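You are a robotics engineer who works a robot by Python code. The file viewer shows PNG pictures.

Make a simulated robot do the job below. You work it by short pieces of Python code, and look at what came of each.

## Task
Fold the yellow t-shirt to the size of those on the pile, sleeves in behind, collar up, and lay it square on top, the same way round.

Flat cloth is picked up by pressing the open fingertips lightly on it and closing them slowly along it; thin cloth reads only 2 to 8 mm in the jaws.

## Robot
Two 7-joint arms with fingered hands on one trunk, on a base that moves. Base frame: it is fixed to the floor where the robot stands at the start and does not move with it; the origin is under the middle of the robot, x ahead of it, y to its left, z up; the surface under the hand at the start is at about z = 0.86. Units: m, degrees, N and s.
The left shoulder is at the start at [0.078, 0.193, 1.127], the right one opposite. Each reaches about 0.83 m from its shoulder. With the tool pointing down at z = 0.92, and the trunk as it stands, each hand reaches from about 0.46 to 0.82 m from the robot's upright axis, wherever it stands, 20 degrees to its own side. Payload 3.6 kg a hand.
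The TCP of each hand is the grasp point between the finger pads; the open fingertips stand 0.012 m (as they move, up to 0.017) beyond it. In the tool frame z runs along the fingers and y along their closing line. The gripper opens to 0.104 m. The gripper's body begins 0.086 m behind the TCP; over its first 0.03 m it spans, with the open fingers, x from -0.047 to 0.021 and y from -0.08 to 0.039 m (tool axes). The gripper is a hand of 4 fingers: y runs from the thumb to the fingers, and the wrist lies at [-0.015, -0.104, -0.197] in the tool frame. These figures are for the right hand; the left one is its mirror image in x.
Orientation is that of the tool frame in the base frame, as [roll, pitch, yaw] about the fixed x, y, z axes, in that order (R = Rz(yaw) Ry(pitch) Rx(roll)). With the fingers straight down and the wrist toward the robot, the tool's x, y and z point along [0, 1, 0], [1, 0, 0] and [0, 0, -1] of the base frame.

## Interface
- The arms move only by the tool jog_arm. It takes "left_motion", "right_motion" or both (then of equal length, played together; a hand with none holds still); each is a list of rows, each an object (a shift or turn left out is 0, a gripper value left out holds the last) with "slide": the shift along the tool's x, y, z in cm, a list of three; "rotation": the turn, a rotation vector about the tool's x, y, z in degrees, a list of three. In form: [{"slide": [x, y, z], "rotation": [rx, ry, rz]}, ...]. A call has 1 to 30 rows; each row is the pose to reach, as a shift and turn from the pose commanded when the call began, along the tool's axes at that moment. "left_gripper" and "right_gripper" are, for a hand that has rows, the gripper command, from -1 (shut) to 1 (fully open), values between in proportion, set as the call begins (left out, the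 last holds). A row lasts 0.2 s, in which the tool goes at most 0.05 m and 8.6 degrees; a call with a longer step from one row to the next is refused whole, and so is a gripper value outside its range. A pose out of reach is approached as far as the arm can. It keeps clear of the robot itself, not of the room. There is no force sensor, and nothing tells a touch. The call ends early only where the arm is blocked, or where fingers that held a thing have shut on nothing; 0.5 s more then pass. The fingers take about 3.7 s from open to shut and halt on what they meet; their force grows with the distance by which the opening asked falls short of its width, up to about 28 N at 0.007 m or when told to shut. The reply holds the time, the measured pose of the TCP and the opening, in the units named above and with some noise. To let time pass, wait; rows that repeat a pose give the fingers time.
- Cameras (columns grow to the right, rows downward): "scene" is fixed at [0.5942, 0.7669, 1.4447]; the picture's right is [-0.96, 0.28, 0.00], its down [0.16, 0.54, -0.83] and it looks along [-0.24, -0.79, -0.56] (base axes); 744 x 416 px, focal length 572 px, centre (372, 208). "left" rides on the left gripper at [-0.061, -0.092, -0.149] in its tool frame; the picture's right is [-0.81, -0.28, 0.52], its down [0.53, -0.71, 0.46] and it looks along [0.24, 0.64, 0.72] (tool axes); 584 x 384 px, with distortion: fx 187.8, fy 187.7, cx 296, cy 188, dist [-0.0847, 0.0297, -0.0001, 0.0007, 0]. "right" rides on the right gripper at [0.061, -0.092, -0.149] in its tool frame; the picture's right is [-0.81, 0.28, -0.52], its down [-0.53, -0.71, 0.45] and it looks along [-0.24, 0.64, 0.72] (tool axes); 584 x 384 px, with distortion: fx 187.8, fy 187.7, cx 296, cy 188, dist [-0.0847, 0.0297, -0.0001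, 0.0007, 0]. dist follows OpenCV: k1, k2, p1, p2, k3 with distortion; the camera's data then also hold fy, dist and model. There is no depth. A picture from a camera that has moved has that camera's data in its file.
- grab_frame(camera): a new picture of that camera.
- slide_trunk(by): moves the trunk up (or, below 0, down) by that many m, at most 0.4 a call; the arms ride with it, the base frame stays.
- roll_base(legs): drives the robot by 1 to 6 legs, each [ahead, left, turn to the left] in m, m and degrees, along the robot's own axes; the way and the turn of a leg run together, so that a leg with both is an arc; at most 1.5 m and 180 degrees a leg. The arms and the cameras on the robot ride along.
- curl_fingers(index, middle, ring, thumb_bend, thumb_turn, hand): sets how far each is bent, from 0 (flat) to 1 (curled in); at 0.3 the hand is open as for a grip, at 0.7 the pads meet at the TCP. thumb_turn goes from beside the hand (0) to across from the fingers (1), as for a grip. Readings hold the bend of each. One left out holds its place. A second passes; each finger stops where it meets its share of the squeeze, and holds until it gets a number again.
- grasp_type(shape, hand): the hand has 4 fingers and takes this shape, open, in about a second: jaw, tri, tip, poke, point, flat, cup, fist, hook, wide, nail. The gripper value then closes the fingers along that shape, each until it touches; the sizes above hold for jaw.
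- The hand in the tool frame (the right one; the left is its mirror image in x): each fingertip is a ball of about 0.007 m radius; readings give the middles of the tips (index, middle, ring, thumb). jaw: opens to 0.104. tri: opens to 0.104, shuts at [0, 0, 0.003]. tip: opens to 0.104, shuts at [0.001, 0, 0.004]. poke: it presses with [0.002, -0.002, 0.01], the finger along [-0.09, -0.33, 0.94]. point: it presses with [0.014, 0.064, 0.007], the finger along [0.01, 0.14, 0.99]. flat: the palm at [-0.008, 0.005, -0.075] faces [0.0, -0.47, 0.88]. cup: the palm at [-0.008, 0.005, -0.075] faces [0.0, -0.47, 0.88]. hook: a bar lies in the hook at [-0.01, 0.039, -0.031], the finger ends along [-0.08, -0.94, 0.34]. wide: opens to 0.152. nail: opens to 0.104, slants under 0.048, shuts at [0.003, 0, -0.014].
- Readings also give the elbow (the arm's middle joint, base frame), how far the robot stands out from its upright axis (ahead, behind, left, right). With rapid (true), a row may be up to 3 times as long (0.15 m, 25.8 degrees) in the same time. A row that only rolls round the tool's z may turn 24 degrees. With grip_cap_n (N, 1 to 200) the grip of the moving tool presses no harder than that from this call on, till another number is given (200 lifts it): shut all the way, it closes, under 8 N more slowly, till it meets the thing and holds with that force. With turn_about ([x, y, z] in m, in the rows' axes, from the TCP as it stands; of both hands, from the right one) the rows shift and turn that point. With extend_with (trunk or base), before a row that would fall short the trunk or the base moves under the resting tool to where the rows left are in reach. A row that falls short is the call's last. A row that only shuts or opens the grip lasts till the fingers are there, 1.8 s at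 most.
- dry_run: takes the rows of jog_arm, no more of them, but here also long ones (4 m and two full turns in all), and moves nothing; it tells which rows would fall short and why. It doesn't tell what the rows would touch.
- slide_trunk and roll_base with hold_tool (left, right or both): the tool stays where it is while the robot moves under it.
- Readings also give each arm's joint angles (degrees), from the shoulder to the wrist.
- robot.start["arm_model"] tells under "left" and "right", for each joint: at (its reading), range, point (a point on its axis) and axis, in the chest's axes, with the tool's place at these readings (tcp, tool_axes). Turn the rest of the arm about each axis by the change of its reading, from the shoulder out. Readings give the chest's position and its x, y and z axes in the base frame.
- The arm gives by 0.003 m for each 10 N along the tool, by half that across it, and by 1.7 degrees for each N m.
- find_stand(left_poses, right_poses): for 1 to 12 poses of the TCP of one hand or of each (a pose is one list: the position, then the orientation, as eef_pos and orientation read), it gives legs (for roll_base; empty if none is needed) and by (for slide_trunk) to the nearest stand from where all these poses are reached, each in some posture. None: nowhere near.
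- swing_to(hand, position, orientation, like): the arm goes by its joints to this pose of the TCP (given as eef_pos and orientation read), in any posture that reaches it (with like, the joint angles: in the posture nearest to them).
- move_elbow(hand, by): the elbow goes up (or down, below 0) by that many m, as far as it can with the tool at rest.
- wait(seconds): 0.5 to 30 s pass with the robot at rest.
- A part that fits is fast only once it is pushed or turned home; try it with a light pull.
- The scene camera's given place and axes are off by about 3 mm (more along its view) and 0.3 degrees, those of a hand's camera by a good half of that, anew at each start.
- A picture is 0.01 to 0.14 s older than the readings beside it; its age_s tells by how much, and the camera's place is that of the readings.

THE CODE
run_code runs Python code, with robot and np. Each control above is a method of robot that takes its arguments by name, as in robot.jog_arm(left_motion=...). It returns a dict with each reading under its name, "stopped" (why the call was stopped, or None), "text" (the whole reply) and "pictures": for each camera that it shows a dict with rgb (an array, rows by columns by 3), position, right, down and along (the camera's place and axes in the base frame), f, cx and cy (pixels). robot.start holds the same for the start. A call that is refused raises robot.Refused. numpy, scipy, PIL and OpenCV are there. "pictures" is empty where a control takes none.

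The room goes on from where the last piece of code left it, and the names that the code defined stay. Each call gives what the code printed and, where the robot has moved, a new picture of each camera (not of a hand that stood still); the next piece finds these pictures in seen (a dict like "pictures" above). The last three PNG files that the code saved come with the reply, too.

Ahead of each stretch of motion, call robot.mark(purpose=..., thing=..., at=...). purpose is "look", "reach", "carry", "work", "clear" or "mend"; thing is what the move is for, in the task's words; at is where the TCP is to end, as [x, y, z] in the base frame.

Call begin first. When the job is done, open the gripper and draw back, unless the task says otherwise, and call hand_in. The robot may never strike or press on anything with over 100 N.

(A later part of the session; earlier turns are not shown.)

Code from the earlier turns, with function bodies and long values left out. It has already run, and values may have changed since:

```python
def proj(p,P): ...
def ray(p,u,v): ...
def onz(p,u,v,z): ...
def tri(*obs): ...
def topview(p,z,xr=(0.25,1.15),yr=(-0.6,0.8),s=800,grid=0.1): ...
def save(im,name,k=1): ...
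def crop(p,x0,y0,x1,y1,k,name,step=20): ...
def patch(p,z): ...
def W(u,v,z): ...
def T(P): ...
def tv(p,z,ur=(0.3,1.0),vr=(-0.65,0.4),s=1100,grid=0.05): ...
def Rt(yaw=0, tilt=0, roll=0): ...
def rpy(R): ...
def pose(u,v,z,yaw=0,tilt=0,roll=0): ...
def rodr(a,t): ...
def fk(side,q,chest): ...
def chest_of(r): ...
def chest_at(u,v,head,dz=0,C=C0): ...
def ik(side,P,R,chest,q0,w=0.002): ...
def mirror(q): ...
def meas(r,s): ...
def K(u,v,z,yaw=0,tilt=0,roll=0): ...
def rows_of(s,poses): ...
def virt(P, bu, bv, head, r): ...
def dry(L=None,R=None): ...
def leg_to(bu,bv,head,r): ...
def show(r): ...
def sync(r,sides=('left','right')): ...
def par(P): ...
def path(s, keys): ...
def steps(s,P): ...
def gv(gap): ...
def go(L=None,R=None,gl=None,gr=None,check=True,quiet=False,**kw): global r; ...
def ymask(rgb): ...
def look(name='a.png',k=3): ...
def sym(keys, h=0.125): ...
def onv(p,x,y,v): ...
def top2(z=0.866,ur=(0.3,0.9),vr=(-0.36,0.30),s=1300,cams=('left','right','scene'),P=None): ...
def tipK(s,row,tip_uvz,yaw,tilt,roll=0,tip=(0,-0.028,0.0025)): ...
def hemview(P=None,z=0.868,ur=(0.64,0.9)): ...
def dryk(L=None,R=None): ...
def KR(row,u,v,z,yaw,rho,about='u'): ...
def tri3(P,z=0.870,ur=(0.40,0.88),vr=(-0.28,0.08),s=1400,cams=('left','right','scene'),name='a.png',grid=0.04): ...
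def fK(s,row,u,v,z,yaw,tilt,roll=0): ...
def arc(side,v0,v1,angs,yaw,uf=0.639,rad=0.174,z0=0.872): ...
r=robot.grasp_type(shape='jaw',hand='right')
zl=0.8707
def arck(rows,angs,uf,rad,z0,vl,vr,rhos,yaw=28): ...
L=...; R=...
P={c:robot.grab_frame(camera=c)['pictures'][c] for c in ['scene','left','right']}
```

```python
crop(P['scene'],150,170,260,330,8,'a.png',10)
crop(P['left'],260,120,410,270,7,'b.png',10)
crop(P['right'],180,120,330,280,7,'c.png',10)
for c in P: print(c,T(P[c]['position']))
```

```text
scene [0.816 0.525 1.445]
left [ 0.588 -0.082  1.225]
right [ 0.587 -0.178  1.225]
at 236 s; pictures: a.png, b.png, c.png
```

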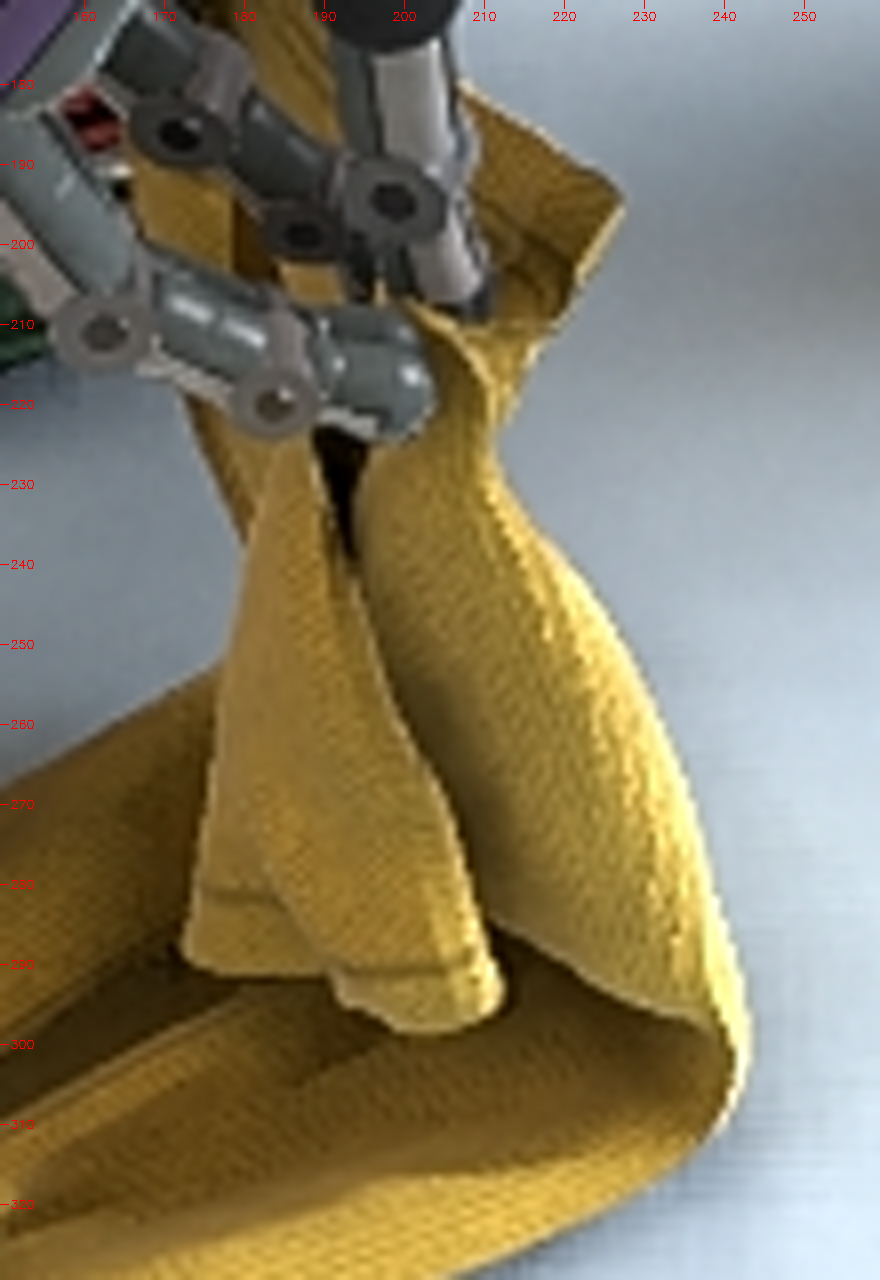

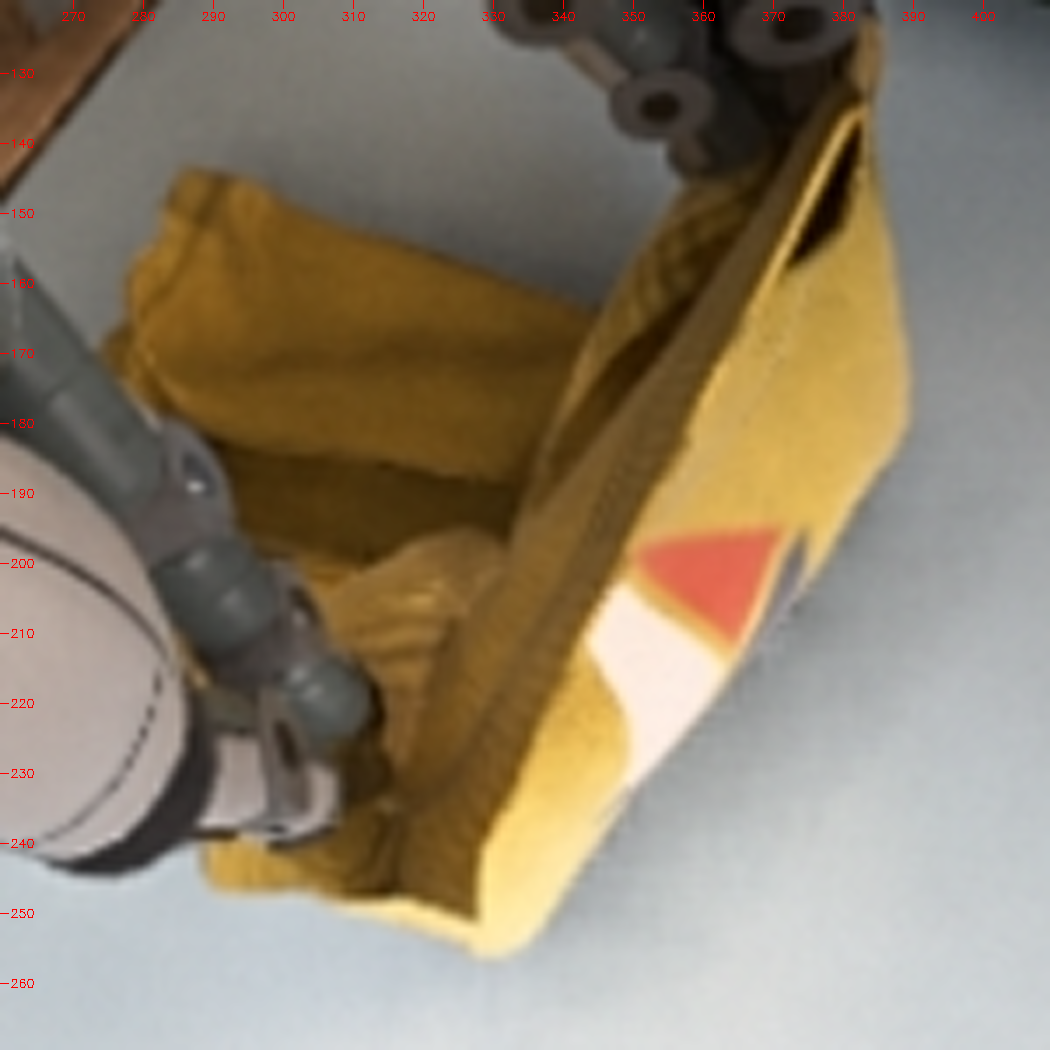

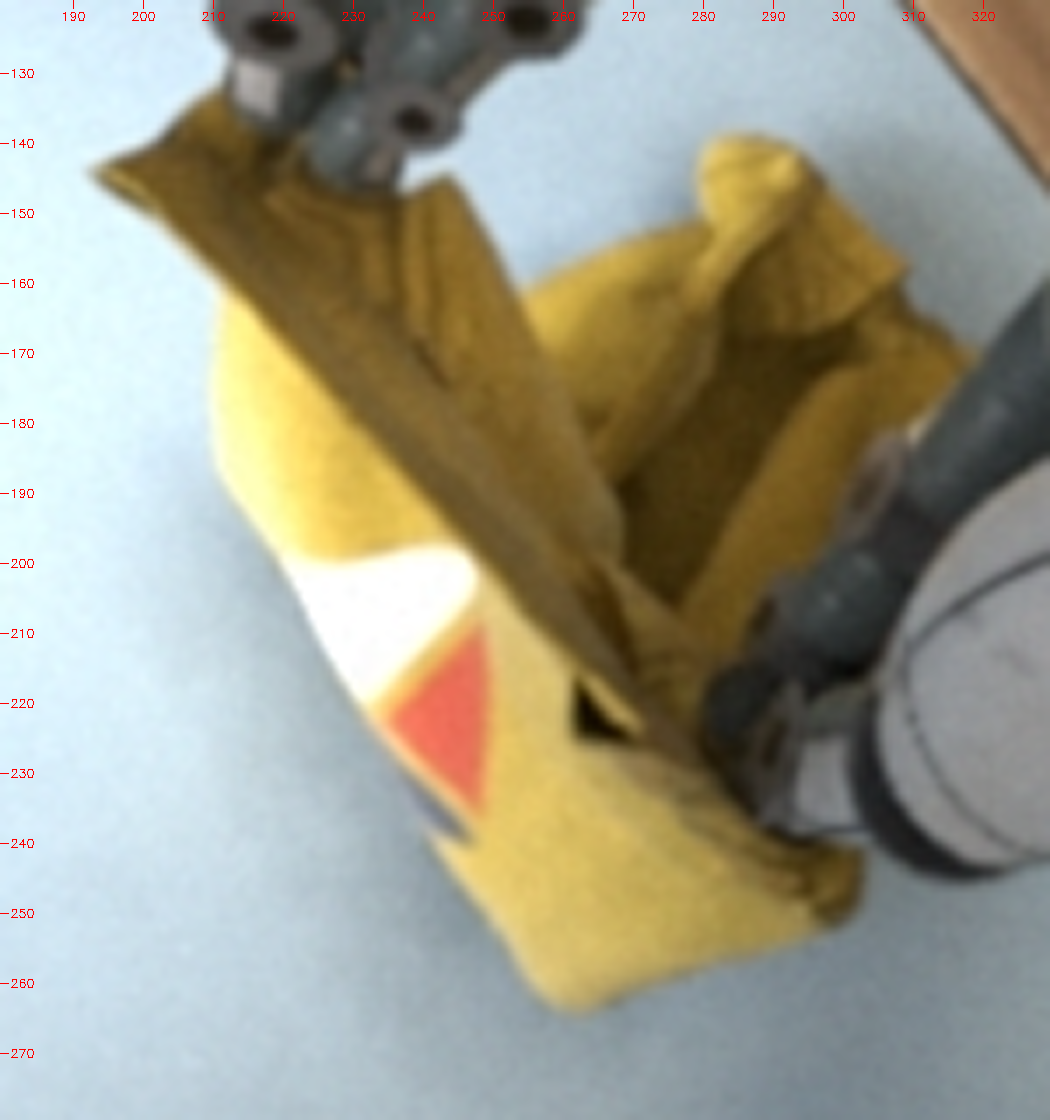

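```python
S,Lc,Rc=P['scene'],P['left'],P['right']
for sp in [(212,296),(203,298),(191,294),(173,289)]:
    for rp in [(243.5,144.5),(268,197),(262,180)]:
        X,e=tri((S,*sp),(Rc,*rp)); print(sp,rp,T(X),np.round(e,4))
print('collar tip L',[ (T(X),np.round(e,4)) for X,e in [tri((S,227,194),(Rc,192.5,144),(Lc,327.5,251))]])
print('collar tip R',[ (T(X),np.round(e,4)) for X,e in [tri((Rc,271,223),(Lc,382,135))]])
print('fold L',[ (T(X),np.round(e,4)) for X,e in [tri((S,243,300),(Rc,210.5,184),(Lc,331,256))]])
print('fold R',[ (T(X),np.round(e,4)) for X,e in [tri((Rc,260,264),(Lc,389,178))]])
print('hem R',[ (T(X),np.round(e,4)) for X,e in [tri((S,57,312),(Lc,285.5,144))]])
print('hem L flap',[ (T(X),np.round(e,4)) for X,e in [tri((S,125,366),(Rc,282,140))]])
print('hem L flap2',[ (T(X),np.round(e,4)) for X,e in [tri((S,82,342),(Rc,309,158))]])
print(T(onz(S,92,367,0.864)))
tri3(P,z=0.870,ur=(0.52,0.88),vr=(-0.28,0.04),s=1600)
```

```text
(212, 296) (243.5, 144.5) [ 0.675 -0.037  0.94 ] [0.012 0.012]
(212, 296) (268, 197) [ 0.665 -0.119  0.875] [0.025 0.025]
(212, 296) (262, 180) [ 0.67  -0.091  0.898] [0.022 0.022]
(203, 298) (243.5, 144.5) [ 0.68  -0.039  0.94 ] [0.006 0.006]
(203, 298) (268, 197) [ 0.671 -0.121  0.872] [0.018 0.018]
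(203, 298) (262, 180) [ 0.676 -0.093  0.896] [0.016 0.016]
(191, 294) (243.5, 144.5) [ 0.685 -0.044  0.946] [0.001 0.001]
(191, 294) (268, 197) [ 0.677 -0.126  0.88 ] [0.01 0.01]
(191, 294) (262, 180) [ 0.681 -0.098  0.903] [0.008 0.008]
(173, 289) (243.5, 144.5) [ 0.693 -0.05   0.954] [0.011 0.011]
(173, 289) (268, 197) [ 0.686 -0.132  0.89 ] [0.002 0.002]
(173, 289) (262, 180) [ 0.69  -0.104  0.912] [0.004 0.004]
collar tip L [(array([ 0.607, -0.07 ,  1.052]), array([0.002, 0.002, 0.002]))]
collar tip R [(array([ 0.62 , -0.176,  1.075]), array([0., 0.]))]
fold L [(array([ 0.614, -0.054,  0.888]), array([0.003, 0.003, 0.003]))]
fold R [(array([ 0.606, -0.217,  0.898]), array([0.001, 0.001]))]
hem R [(array([ 0.83 , -0.186,  0.884]), array([0.002, 0.002]))]
hem L flap [(array([ 0.785, -0.041,  0.881]), array([0., 0.]))]
hem L flap2 [(array([ 0.815, -0.108,  0.884]), array([0.004, 0.004]))]
[ 0.818 -0.081  0.864]
at 236 s; pictures: a.png
```

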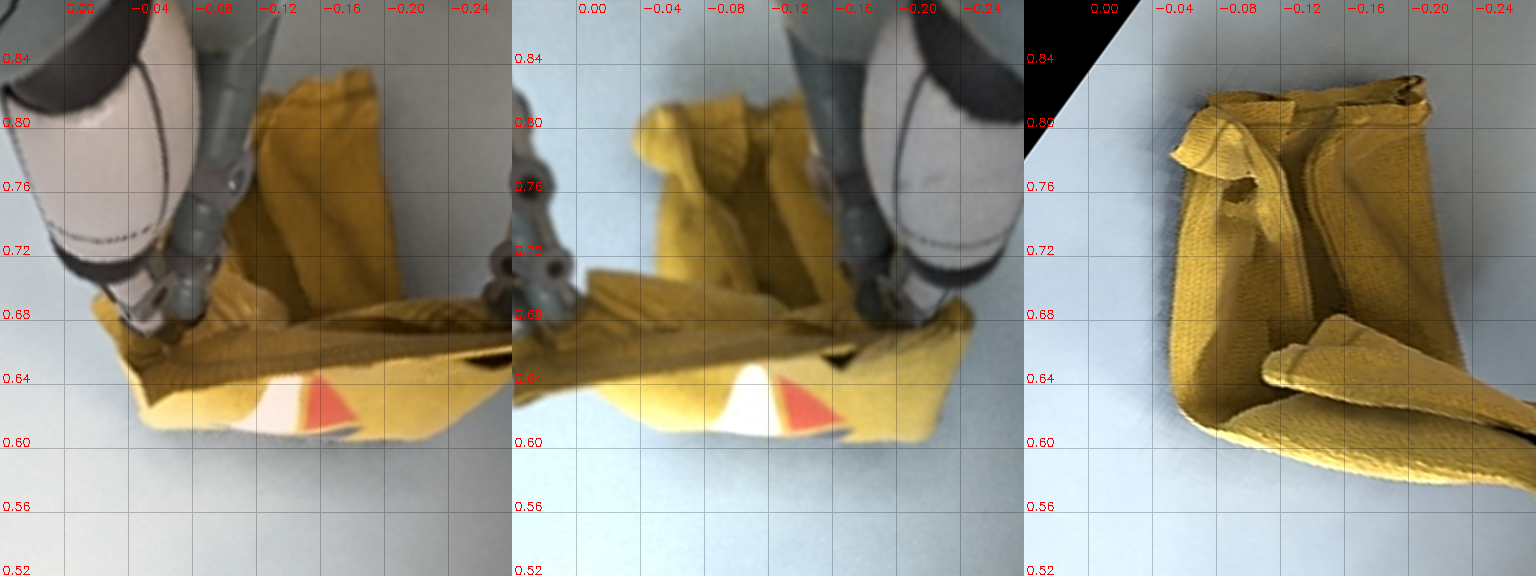

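```python
print({k:r[k] for k in r if 'stands out' in k or 'ahead' in k})
print([ (j['range']) for j in robot.start['arm_model']['left']['joints']] if 'joints' in robot.start['arm_model']['left'] else robot.start['arm_model']['left'].keys())
r=robot.roll_base(legs=[leg_to(0.212,-0.165,0,r)],hold_tool='both'); sync(r); show(r)
for rho in (20,30,40):
  for yaw in (28,):
    L=[KR(0,0.76,-0.08,0.99,-yaw,rho-5,'v')[1:],KR(0,0.803,-0.066,0.915,-yaw,rho,'v')[1:]]
    R=[KR(0,0.76,-0.197,0.99,yaw,rho-5,'v')[1:],KR(0,0.803,-0.183,0.915,yaw,rho,'v')[1:]]
    print(rho,dryk(L,R))
```

```text
{'stands out': [0.58, 0.26, 0.46, 0.37]}
dict_keys(['at', 'range', 'point', 'axis', 'slides', 'tcp', 'tool_axes'])
t 238.4 stopped None
left uvz [0.642, -0.0731, 1.0477] yaw/tilt/roll [-29.3 -16.9  -9. ] err mm [0. 0. 0.] gap 0.0 q [88.8, 44.6, -62.3, 114.4, 75.8, -86.7, 39.2] elbow [0.483 0.227 1.179]
    tips [[0.6414, -0.0801, 1.0432], [0.6502, -0.0623, 1.0408], [0.6548, -0.0497, 1.0432], [0.6378, -0.0684, 1.0455]]
right uvz [0.6422, -0.1905, 1.0468] yaw/tilt/roll [ 29.6 -17.    9.2] err mm [0. 0. 0.] gap 0.0 q [111.3, 36.4, -90.5, 110.7, 82.5, -70.5, 50.5] elbow [ 0.521 -0.522  1.26 ]
    tips [[0.641, -0.183, 1.0416], [0.6497, -0.2013, 1.0398], [0.6544, -0.2145, 1.0432], [0.6389, -0.1931, 1.0459]]
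base [ 0.204 -0.166  0.   ] -0.2 chest [ 0.234 -0.167  1.258] [-0.477, 0.059]
20 every row is in reach

30 every row is in reach

40 left hand would fall short: row 2 (row 2: the arm is stretched; short by 0.026 m and 2.0 degrees; the last pose is in reach with the trunk moved by -0.05 m; with extend_with the robot looks for a place from which the rows are in reach)
right hand would fall short: row 2 (row 2: the arm is stretched; short by 0.036 m and 2.0 degrees; the last pose is in reach with the trunk moved by -0.1 m; with extend_with the robot looks for a place from which the rows are in reach)
at 238 s; pictures: scene
```

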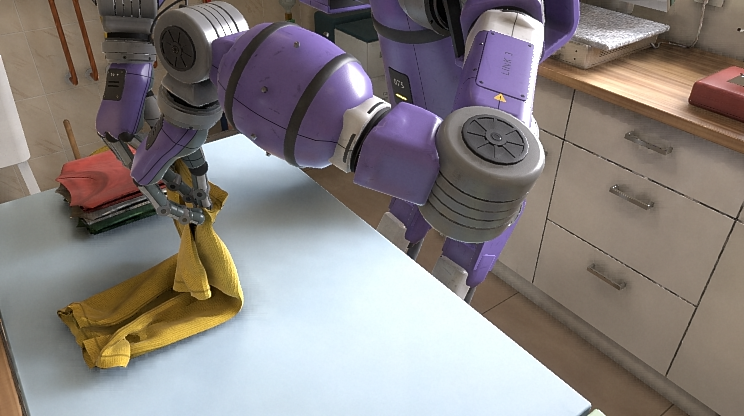

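```python
L,R=arck([4,8,12],[113,132,148],0.628,0.172,0.876,[-0.084,-0.094,-0.096],[-0.201,-0.211,-0.213],[22,26,29])
go(L,R)
P={c:robot.grab_frame(camera=c)['pictures'][c] for c in ['scene','left','right']}
crop(P['scene'],30,200,270,390,6,'a.png',20)
look('b.png',4)
tri3(P,z=0.885,ur=(0.56,0.90),vr=(-0.28,0.02),s=1700,name='c.png')
```

```text
t 241.4 stopped None
left uvz [0.7733, -0.0959, 0.967] yaw/tilt/roll [-31.1 -25.3 -14.5] err mm [-0.5  0.1 -0.1] gap 0.0 q [90.5, 20.3, -65.6, 60.3, 76.6, -82.5, 11.2] elbow [0.543 0.109 1.164]
    tips [[0.772, -0.103, 0.9627], [0.7802, -0.0852, 0.9587], [0.785, -0.0725, 0.9603], [0.7688, -0.0913, 0.9655]]
right uvz [0.7731, -0.2129, 0.9672] yaw/tilt/roll [ 31.1 -25.3  14.3] err mm [-0.8  0.1  0.1] gap 0.0 q [101.9, 19.2, -89.4, 58.7, 94.8, -70.9, 13.8] elbow [ 0.555 -0.435  1.211]
    tips [[0.771, -0.2054, 0.9623], [0.7792, -0.2237, 0.9591], [0.7843, -0.2369, 0.9617], [0.7697, -0.2154, 0.9669]]
base [ 0.204 -0.166  0.   ] -0.2 chest [ 0.234 -0.167  1.257] [-0.477, 0.059]
at 242 s; pictures: scene, right, left, a.png, b.png, c.png
```

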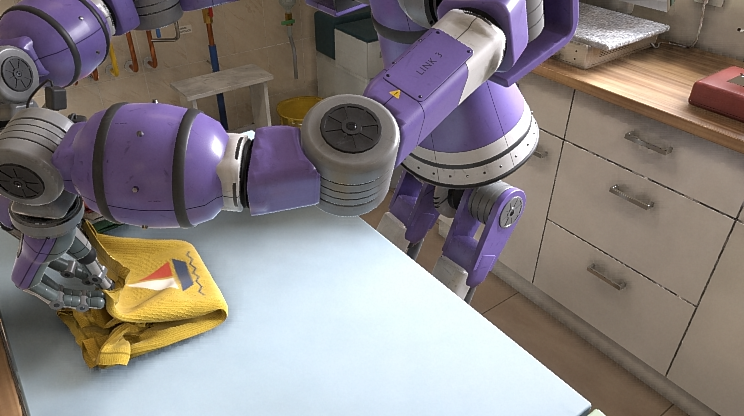

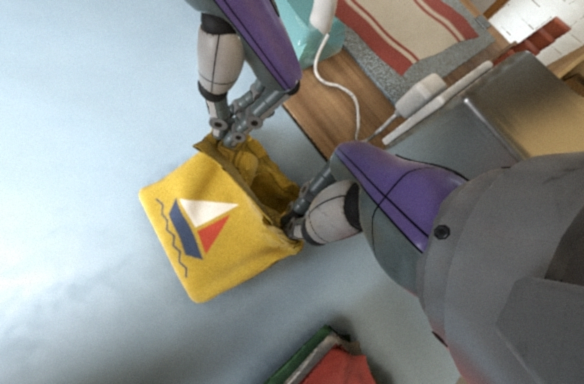

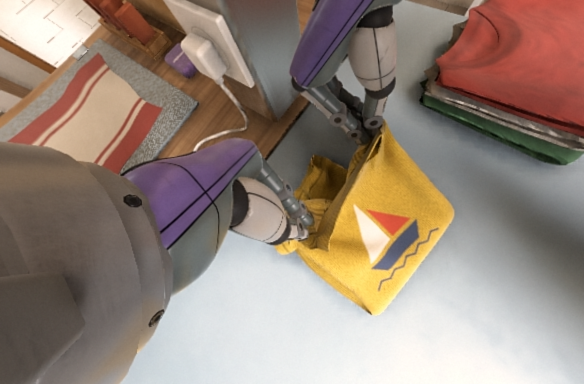

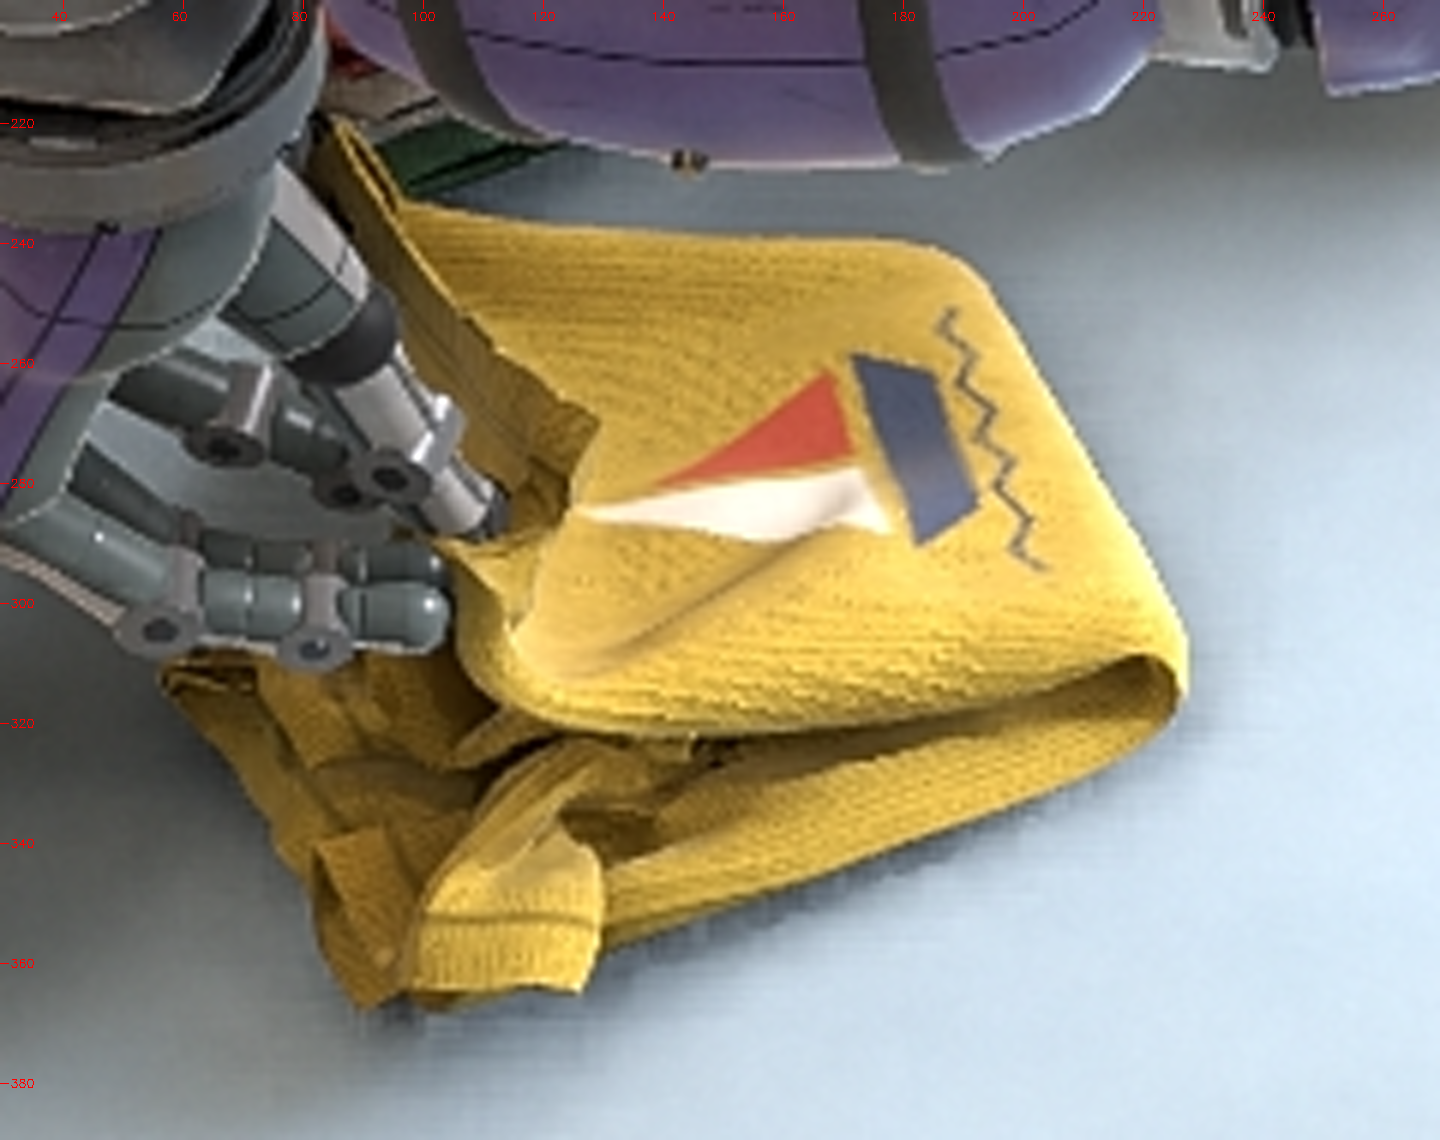

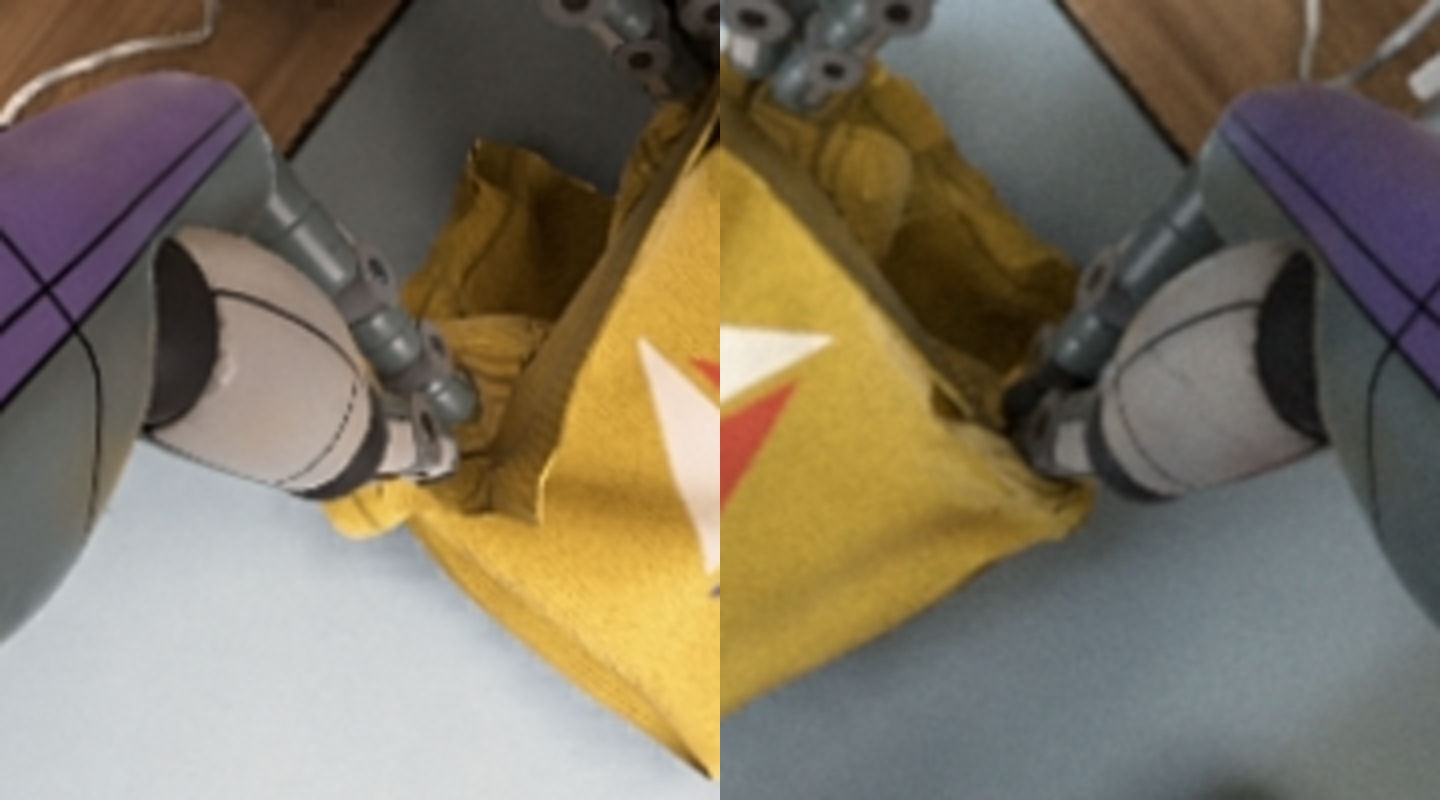

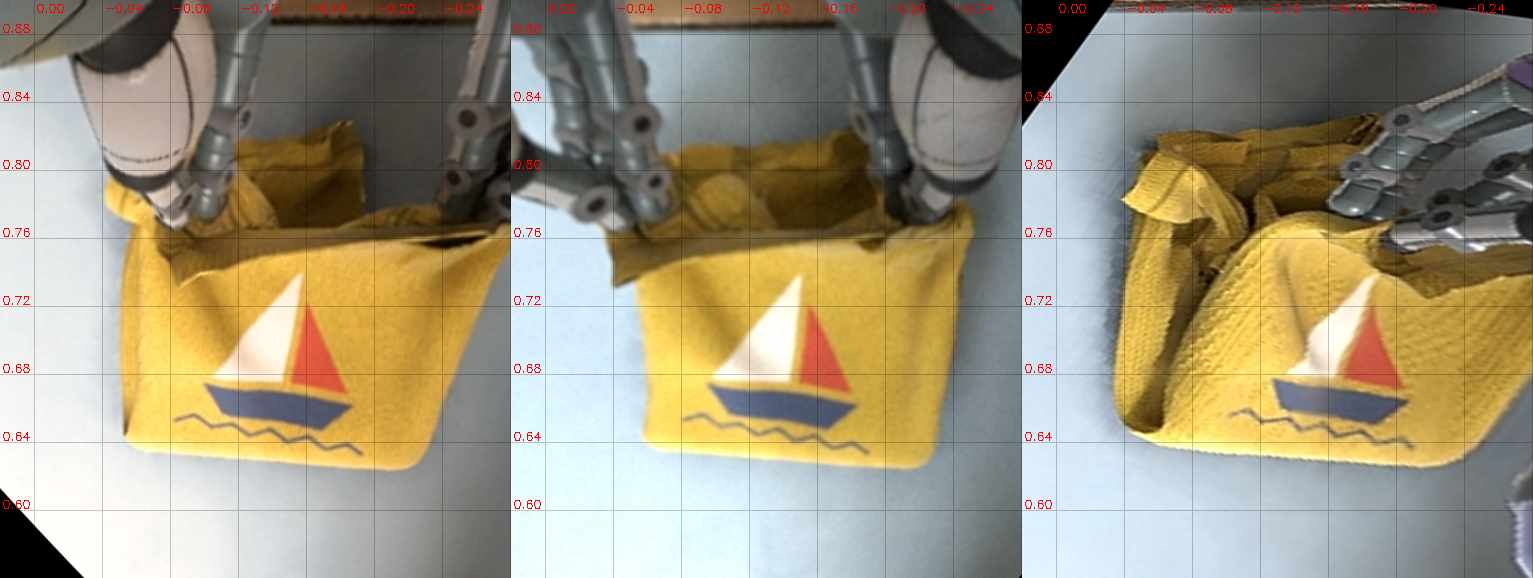

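```python
L=[KR(4,0.786,-0.078,0.942,-28,30,'v'),KR(8,0.795,-0.069,0.917,-28,30,'v')]
R=[KR(4,0.786,-0.195,0.942,28,30,'v'),KR(8,0.795,-0.186,0.917,28,30,'v')]
go(L,R)
P={c:robot.grab_frame(camera=c)['pictures'][c] for c in ['scene','left','right']}
crop(P['scene'],20,200,270,400,6,'a.png',20)
look('b.png',4)
tri3(P,z=0.885,ur=(0.56,0.90),vr=(-0.28,0.02),s=1700,name='c.png')
```

```text
t 243.6 stopped None
left uvz [0.7944, -0.069, 0.917] yaw/tilt/roll [-31.4 -26.2 -15.2] err mm [-0.6 -0.   0. ] gap 0.0 q [88.9, 15.7, -65.0, 43.2, 76.6, -78.3, -1.4] elbow [0.546 0.085 1.154]
    tips [[0.793, -0.0761, 0.9127], [0.8011, -0.0583, 0.9086], [0.806, -0.0457, 0.91], [0.7905, -0.0639, 0.9158]]
right uvz [0.7945, -0.1861, 0.9166] yaw/tilt/roll [ 31.5 -26.2  15.2] err mm [-0.5 -0.1 -0.4] gap 0.0 q [96.8, 5.9, -87.7, 35.1, 95.3, -69.4, 2.5] elbow [ 0.559 -0.363  1.183]
    tips [[0.7923, -0.1785, 0.9117], [0.8004, -0.1969, 0.9083], [0.8056, -0.2101, 0.9107], [0.791, -0.1886, 0.9164]]
base [ 0.204 -0.166  0.   ] -0.2 chest [ 0.234 -0.167  1.257] [-0.477, 0.059]
at 244 s; pictures: scene, right, left, a.png, b.png, c.png
```

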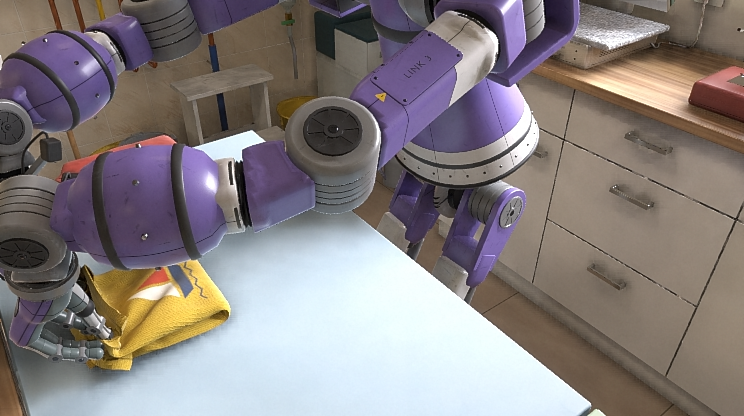

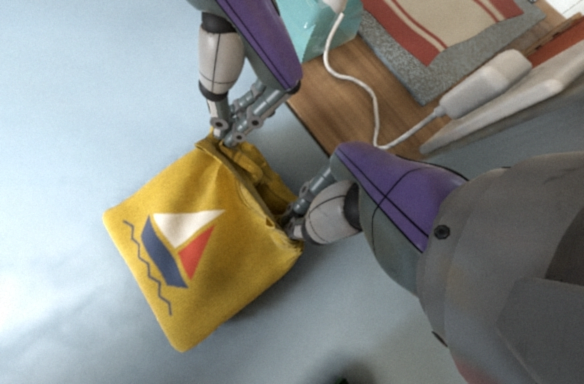

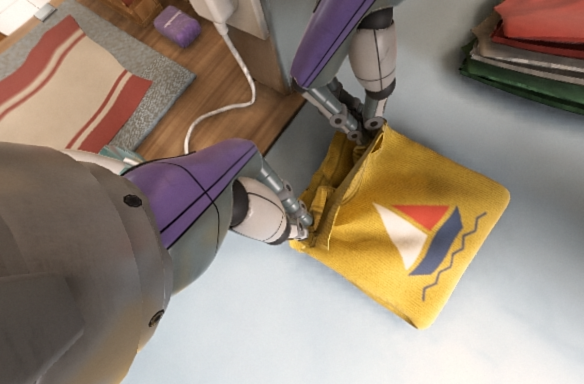

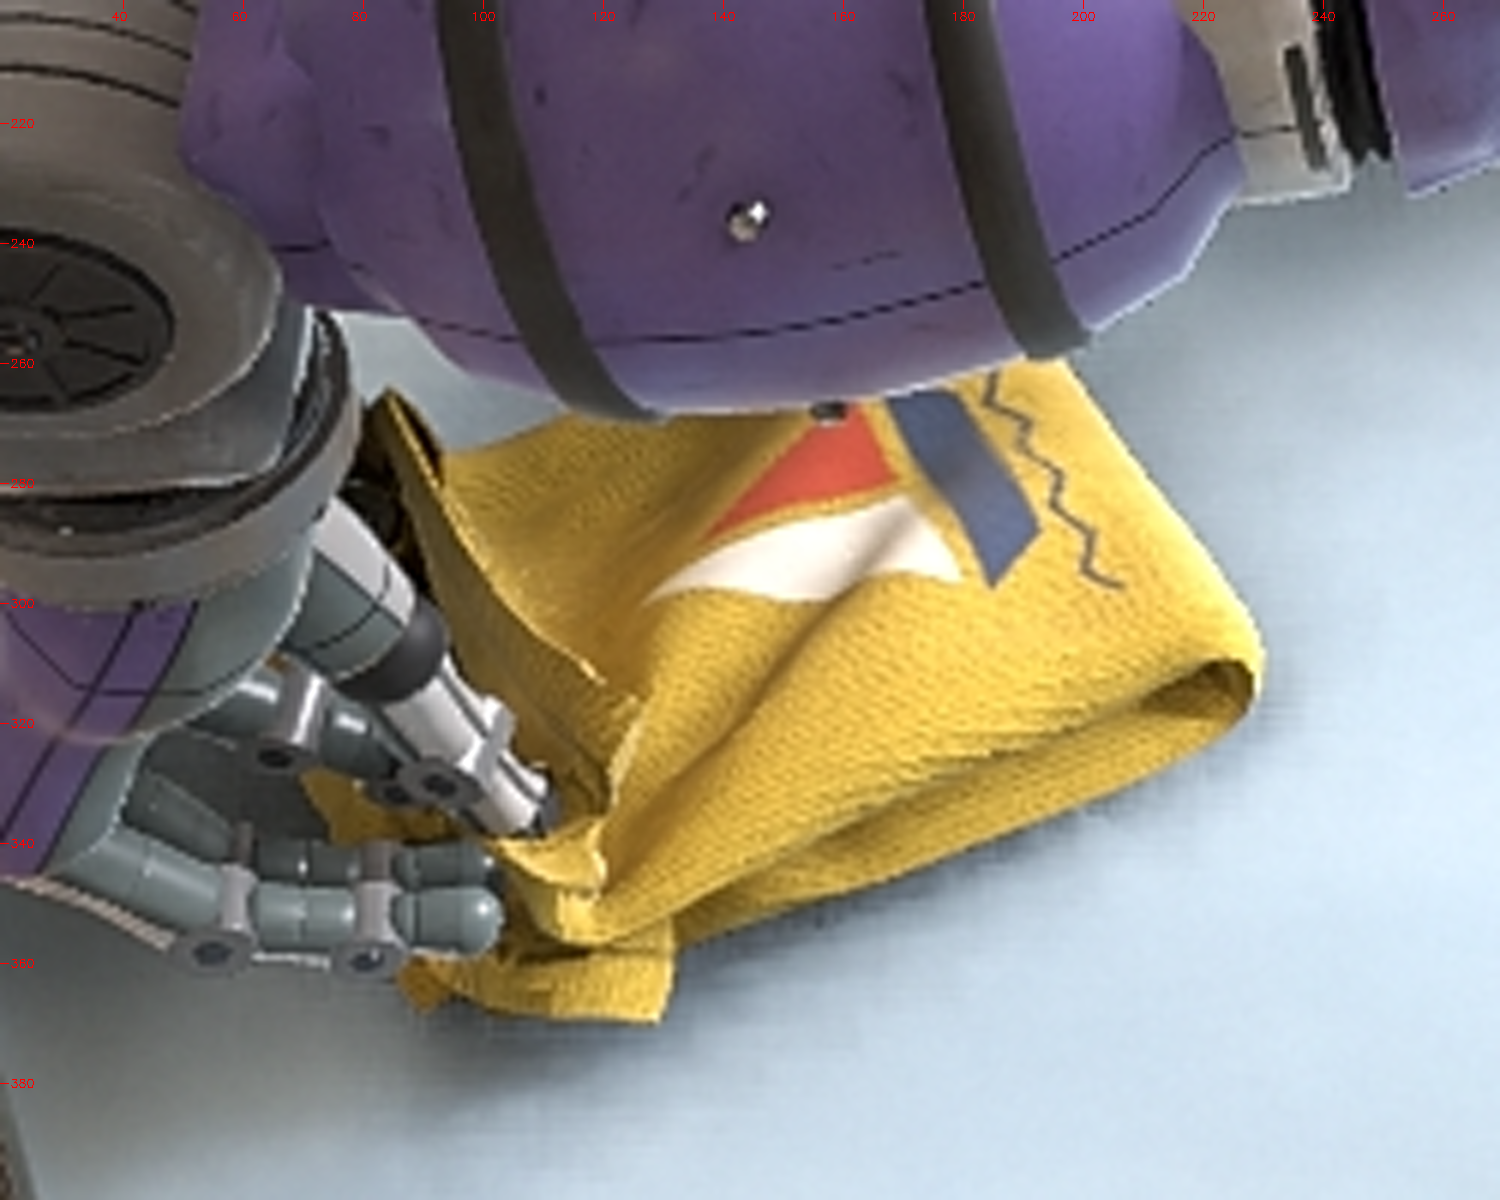

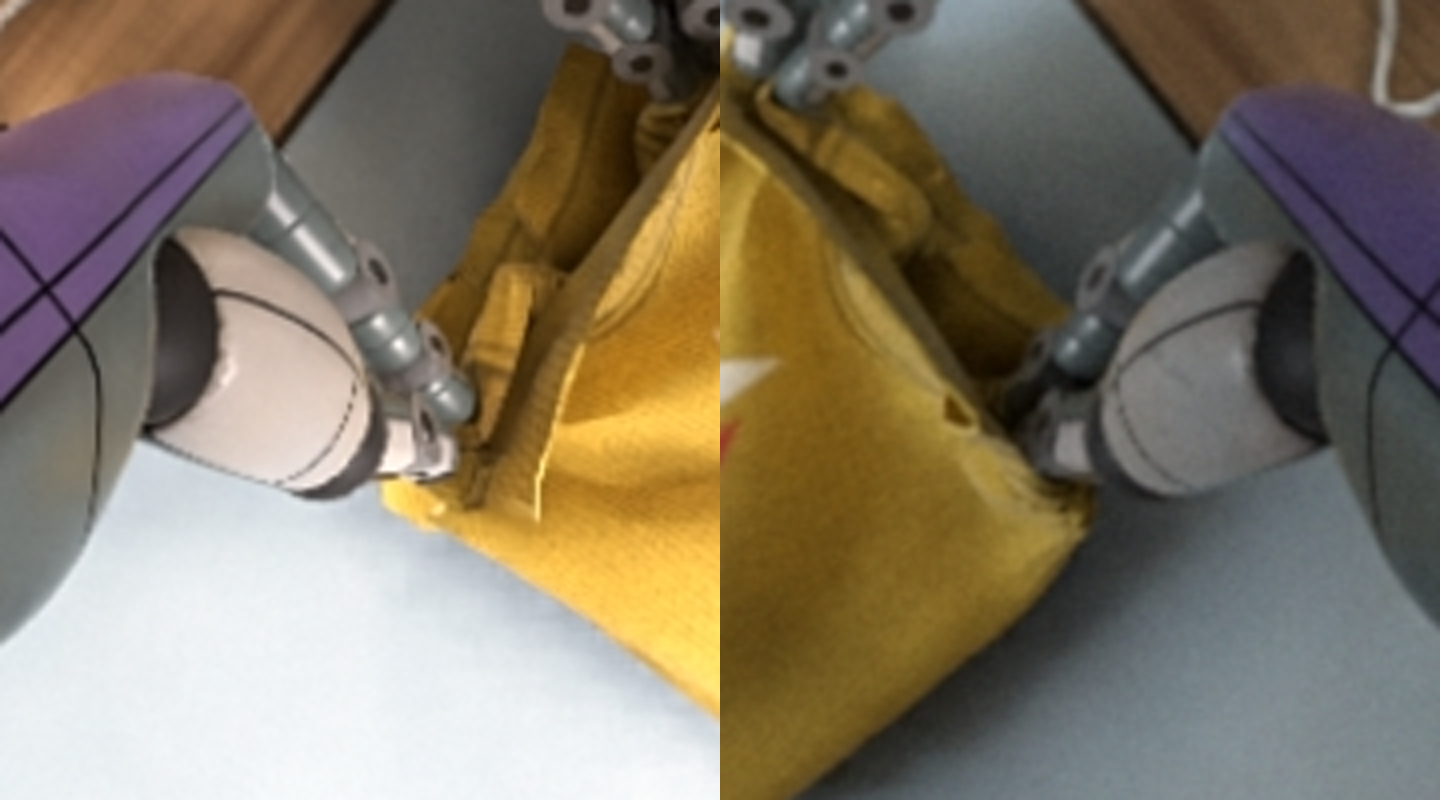

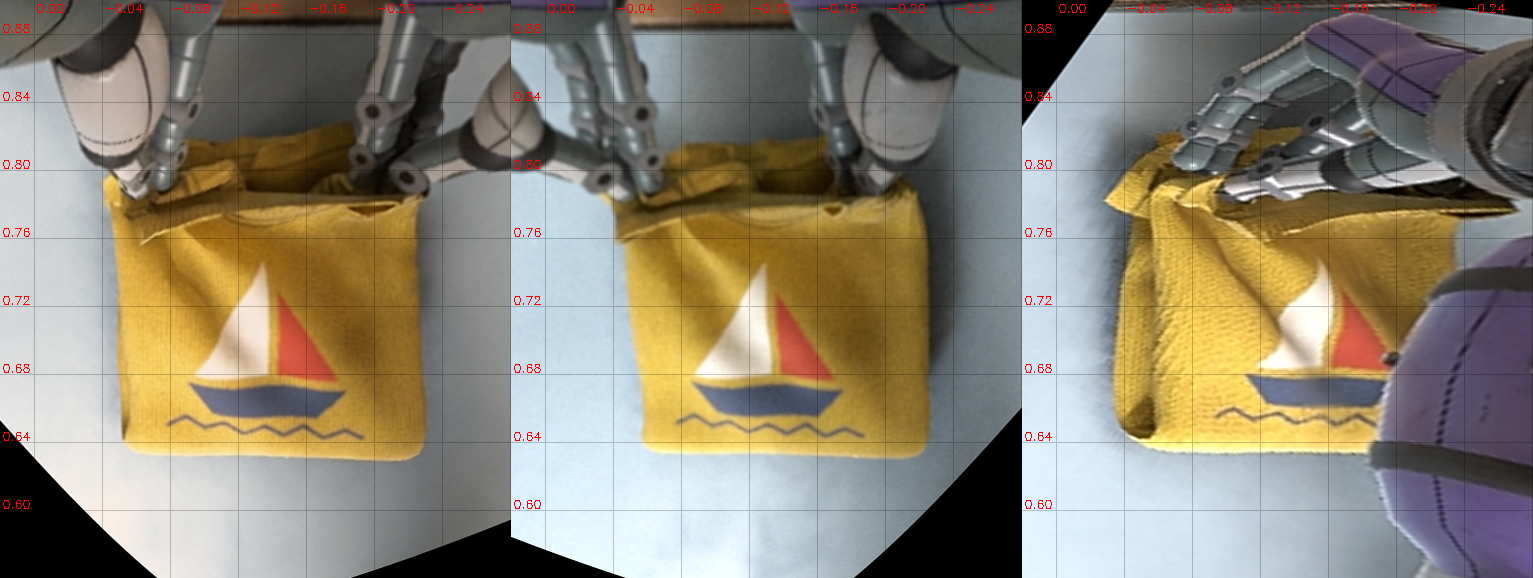

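```python
robot.mark(purpose="clear",thing="yellow t-shirt (let go of the collar)",at=[float(x) for x in W(0.80,-0.19,0.98)])
L=[KR(5,0.801,-0.072,0.917,-28,29,'v'),KR(7,0.801,-0.072,0.917,-28,29,'v')]
R=[KR(5,0.801,-0.183,0.917,28,29,'v'),KR(7,0.801,-0.183,0.917,28,29,'v')]
L2=[KR(4,0.810,-0.070,0.95,-28,25,'v'),KR(8,0.808,-0.066,0.985,-28,14,'v')]
R2=[KR(4,0.810,-0.185,0.95,28,25,'v'),KR(8,0.808,-0.189,0.985,28,14,'v')]
print(dryk([k[1:] for k in L+L2],[k[1:] for k in R+R2]))
if go(L,R,0.028,0.028):
    look('b.png',4)
    p=robot.grab_frame(camera='scene')['pictures']['scene']; crop(p,20,240,200,400,6,'a.png',20)
```

```text
every row is in reach

t 245.2 stopped None
left uvz [0.8012, -0.0722, 0.9168] yaw/tilt/roll [-31.2 -25.2 -14.7] err mm [ 0.2 -0.2 -0.2] gap 0.0294 q [89.2, 14.6, -64.8, 41.2, 76.2, -77.2, -2.5] elbow [0.548 0.079 1.155]
    tips [[0.813, -0.0874, 0.9055], [0.8202, -0.0722, 0.9015], [0.8303, -0.0584, 0.9011], [0.7828, -0.0623, 0.9236]]
right uvz [0.8006, -0.1836, 0.9168] yaw/tilt/roll [ 31.3 -25.4  14.6] err mm [-0.4 -0.6 -0.2] gap 0.03 q [96.9, 4.4, -87.4, 32.4, 95.1, -68.9, 1.1] elbow [ 0.559 -0.355  1.183]
    tips [[0.8119, -0.1686, 0.9054], [0.8195, -0.1833, 0.9026], [0.8283, -0.1969, 0.9007], [0.7817, -0.1944, 0.9242]]
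base [ 0.204 -0.166  0.   ] -0.2 chest [ 0.234 -0.167  1.257] [-0.477, 0.059]
at 245 s; pictures: scene, right, left, b.png, a.png
```

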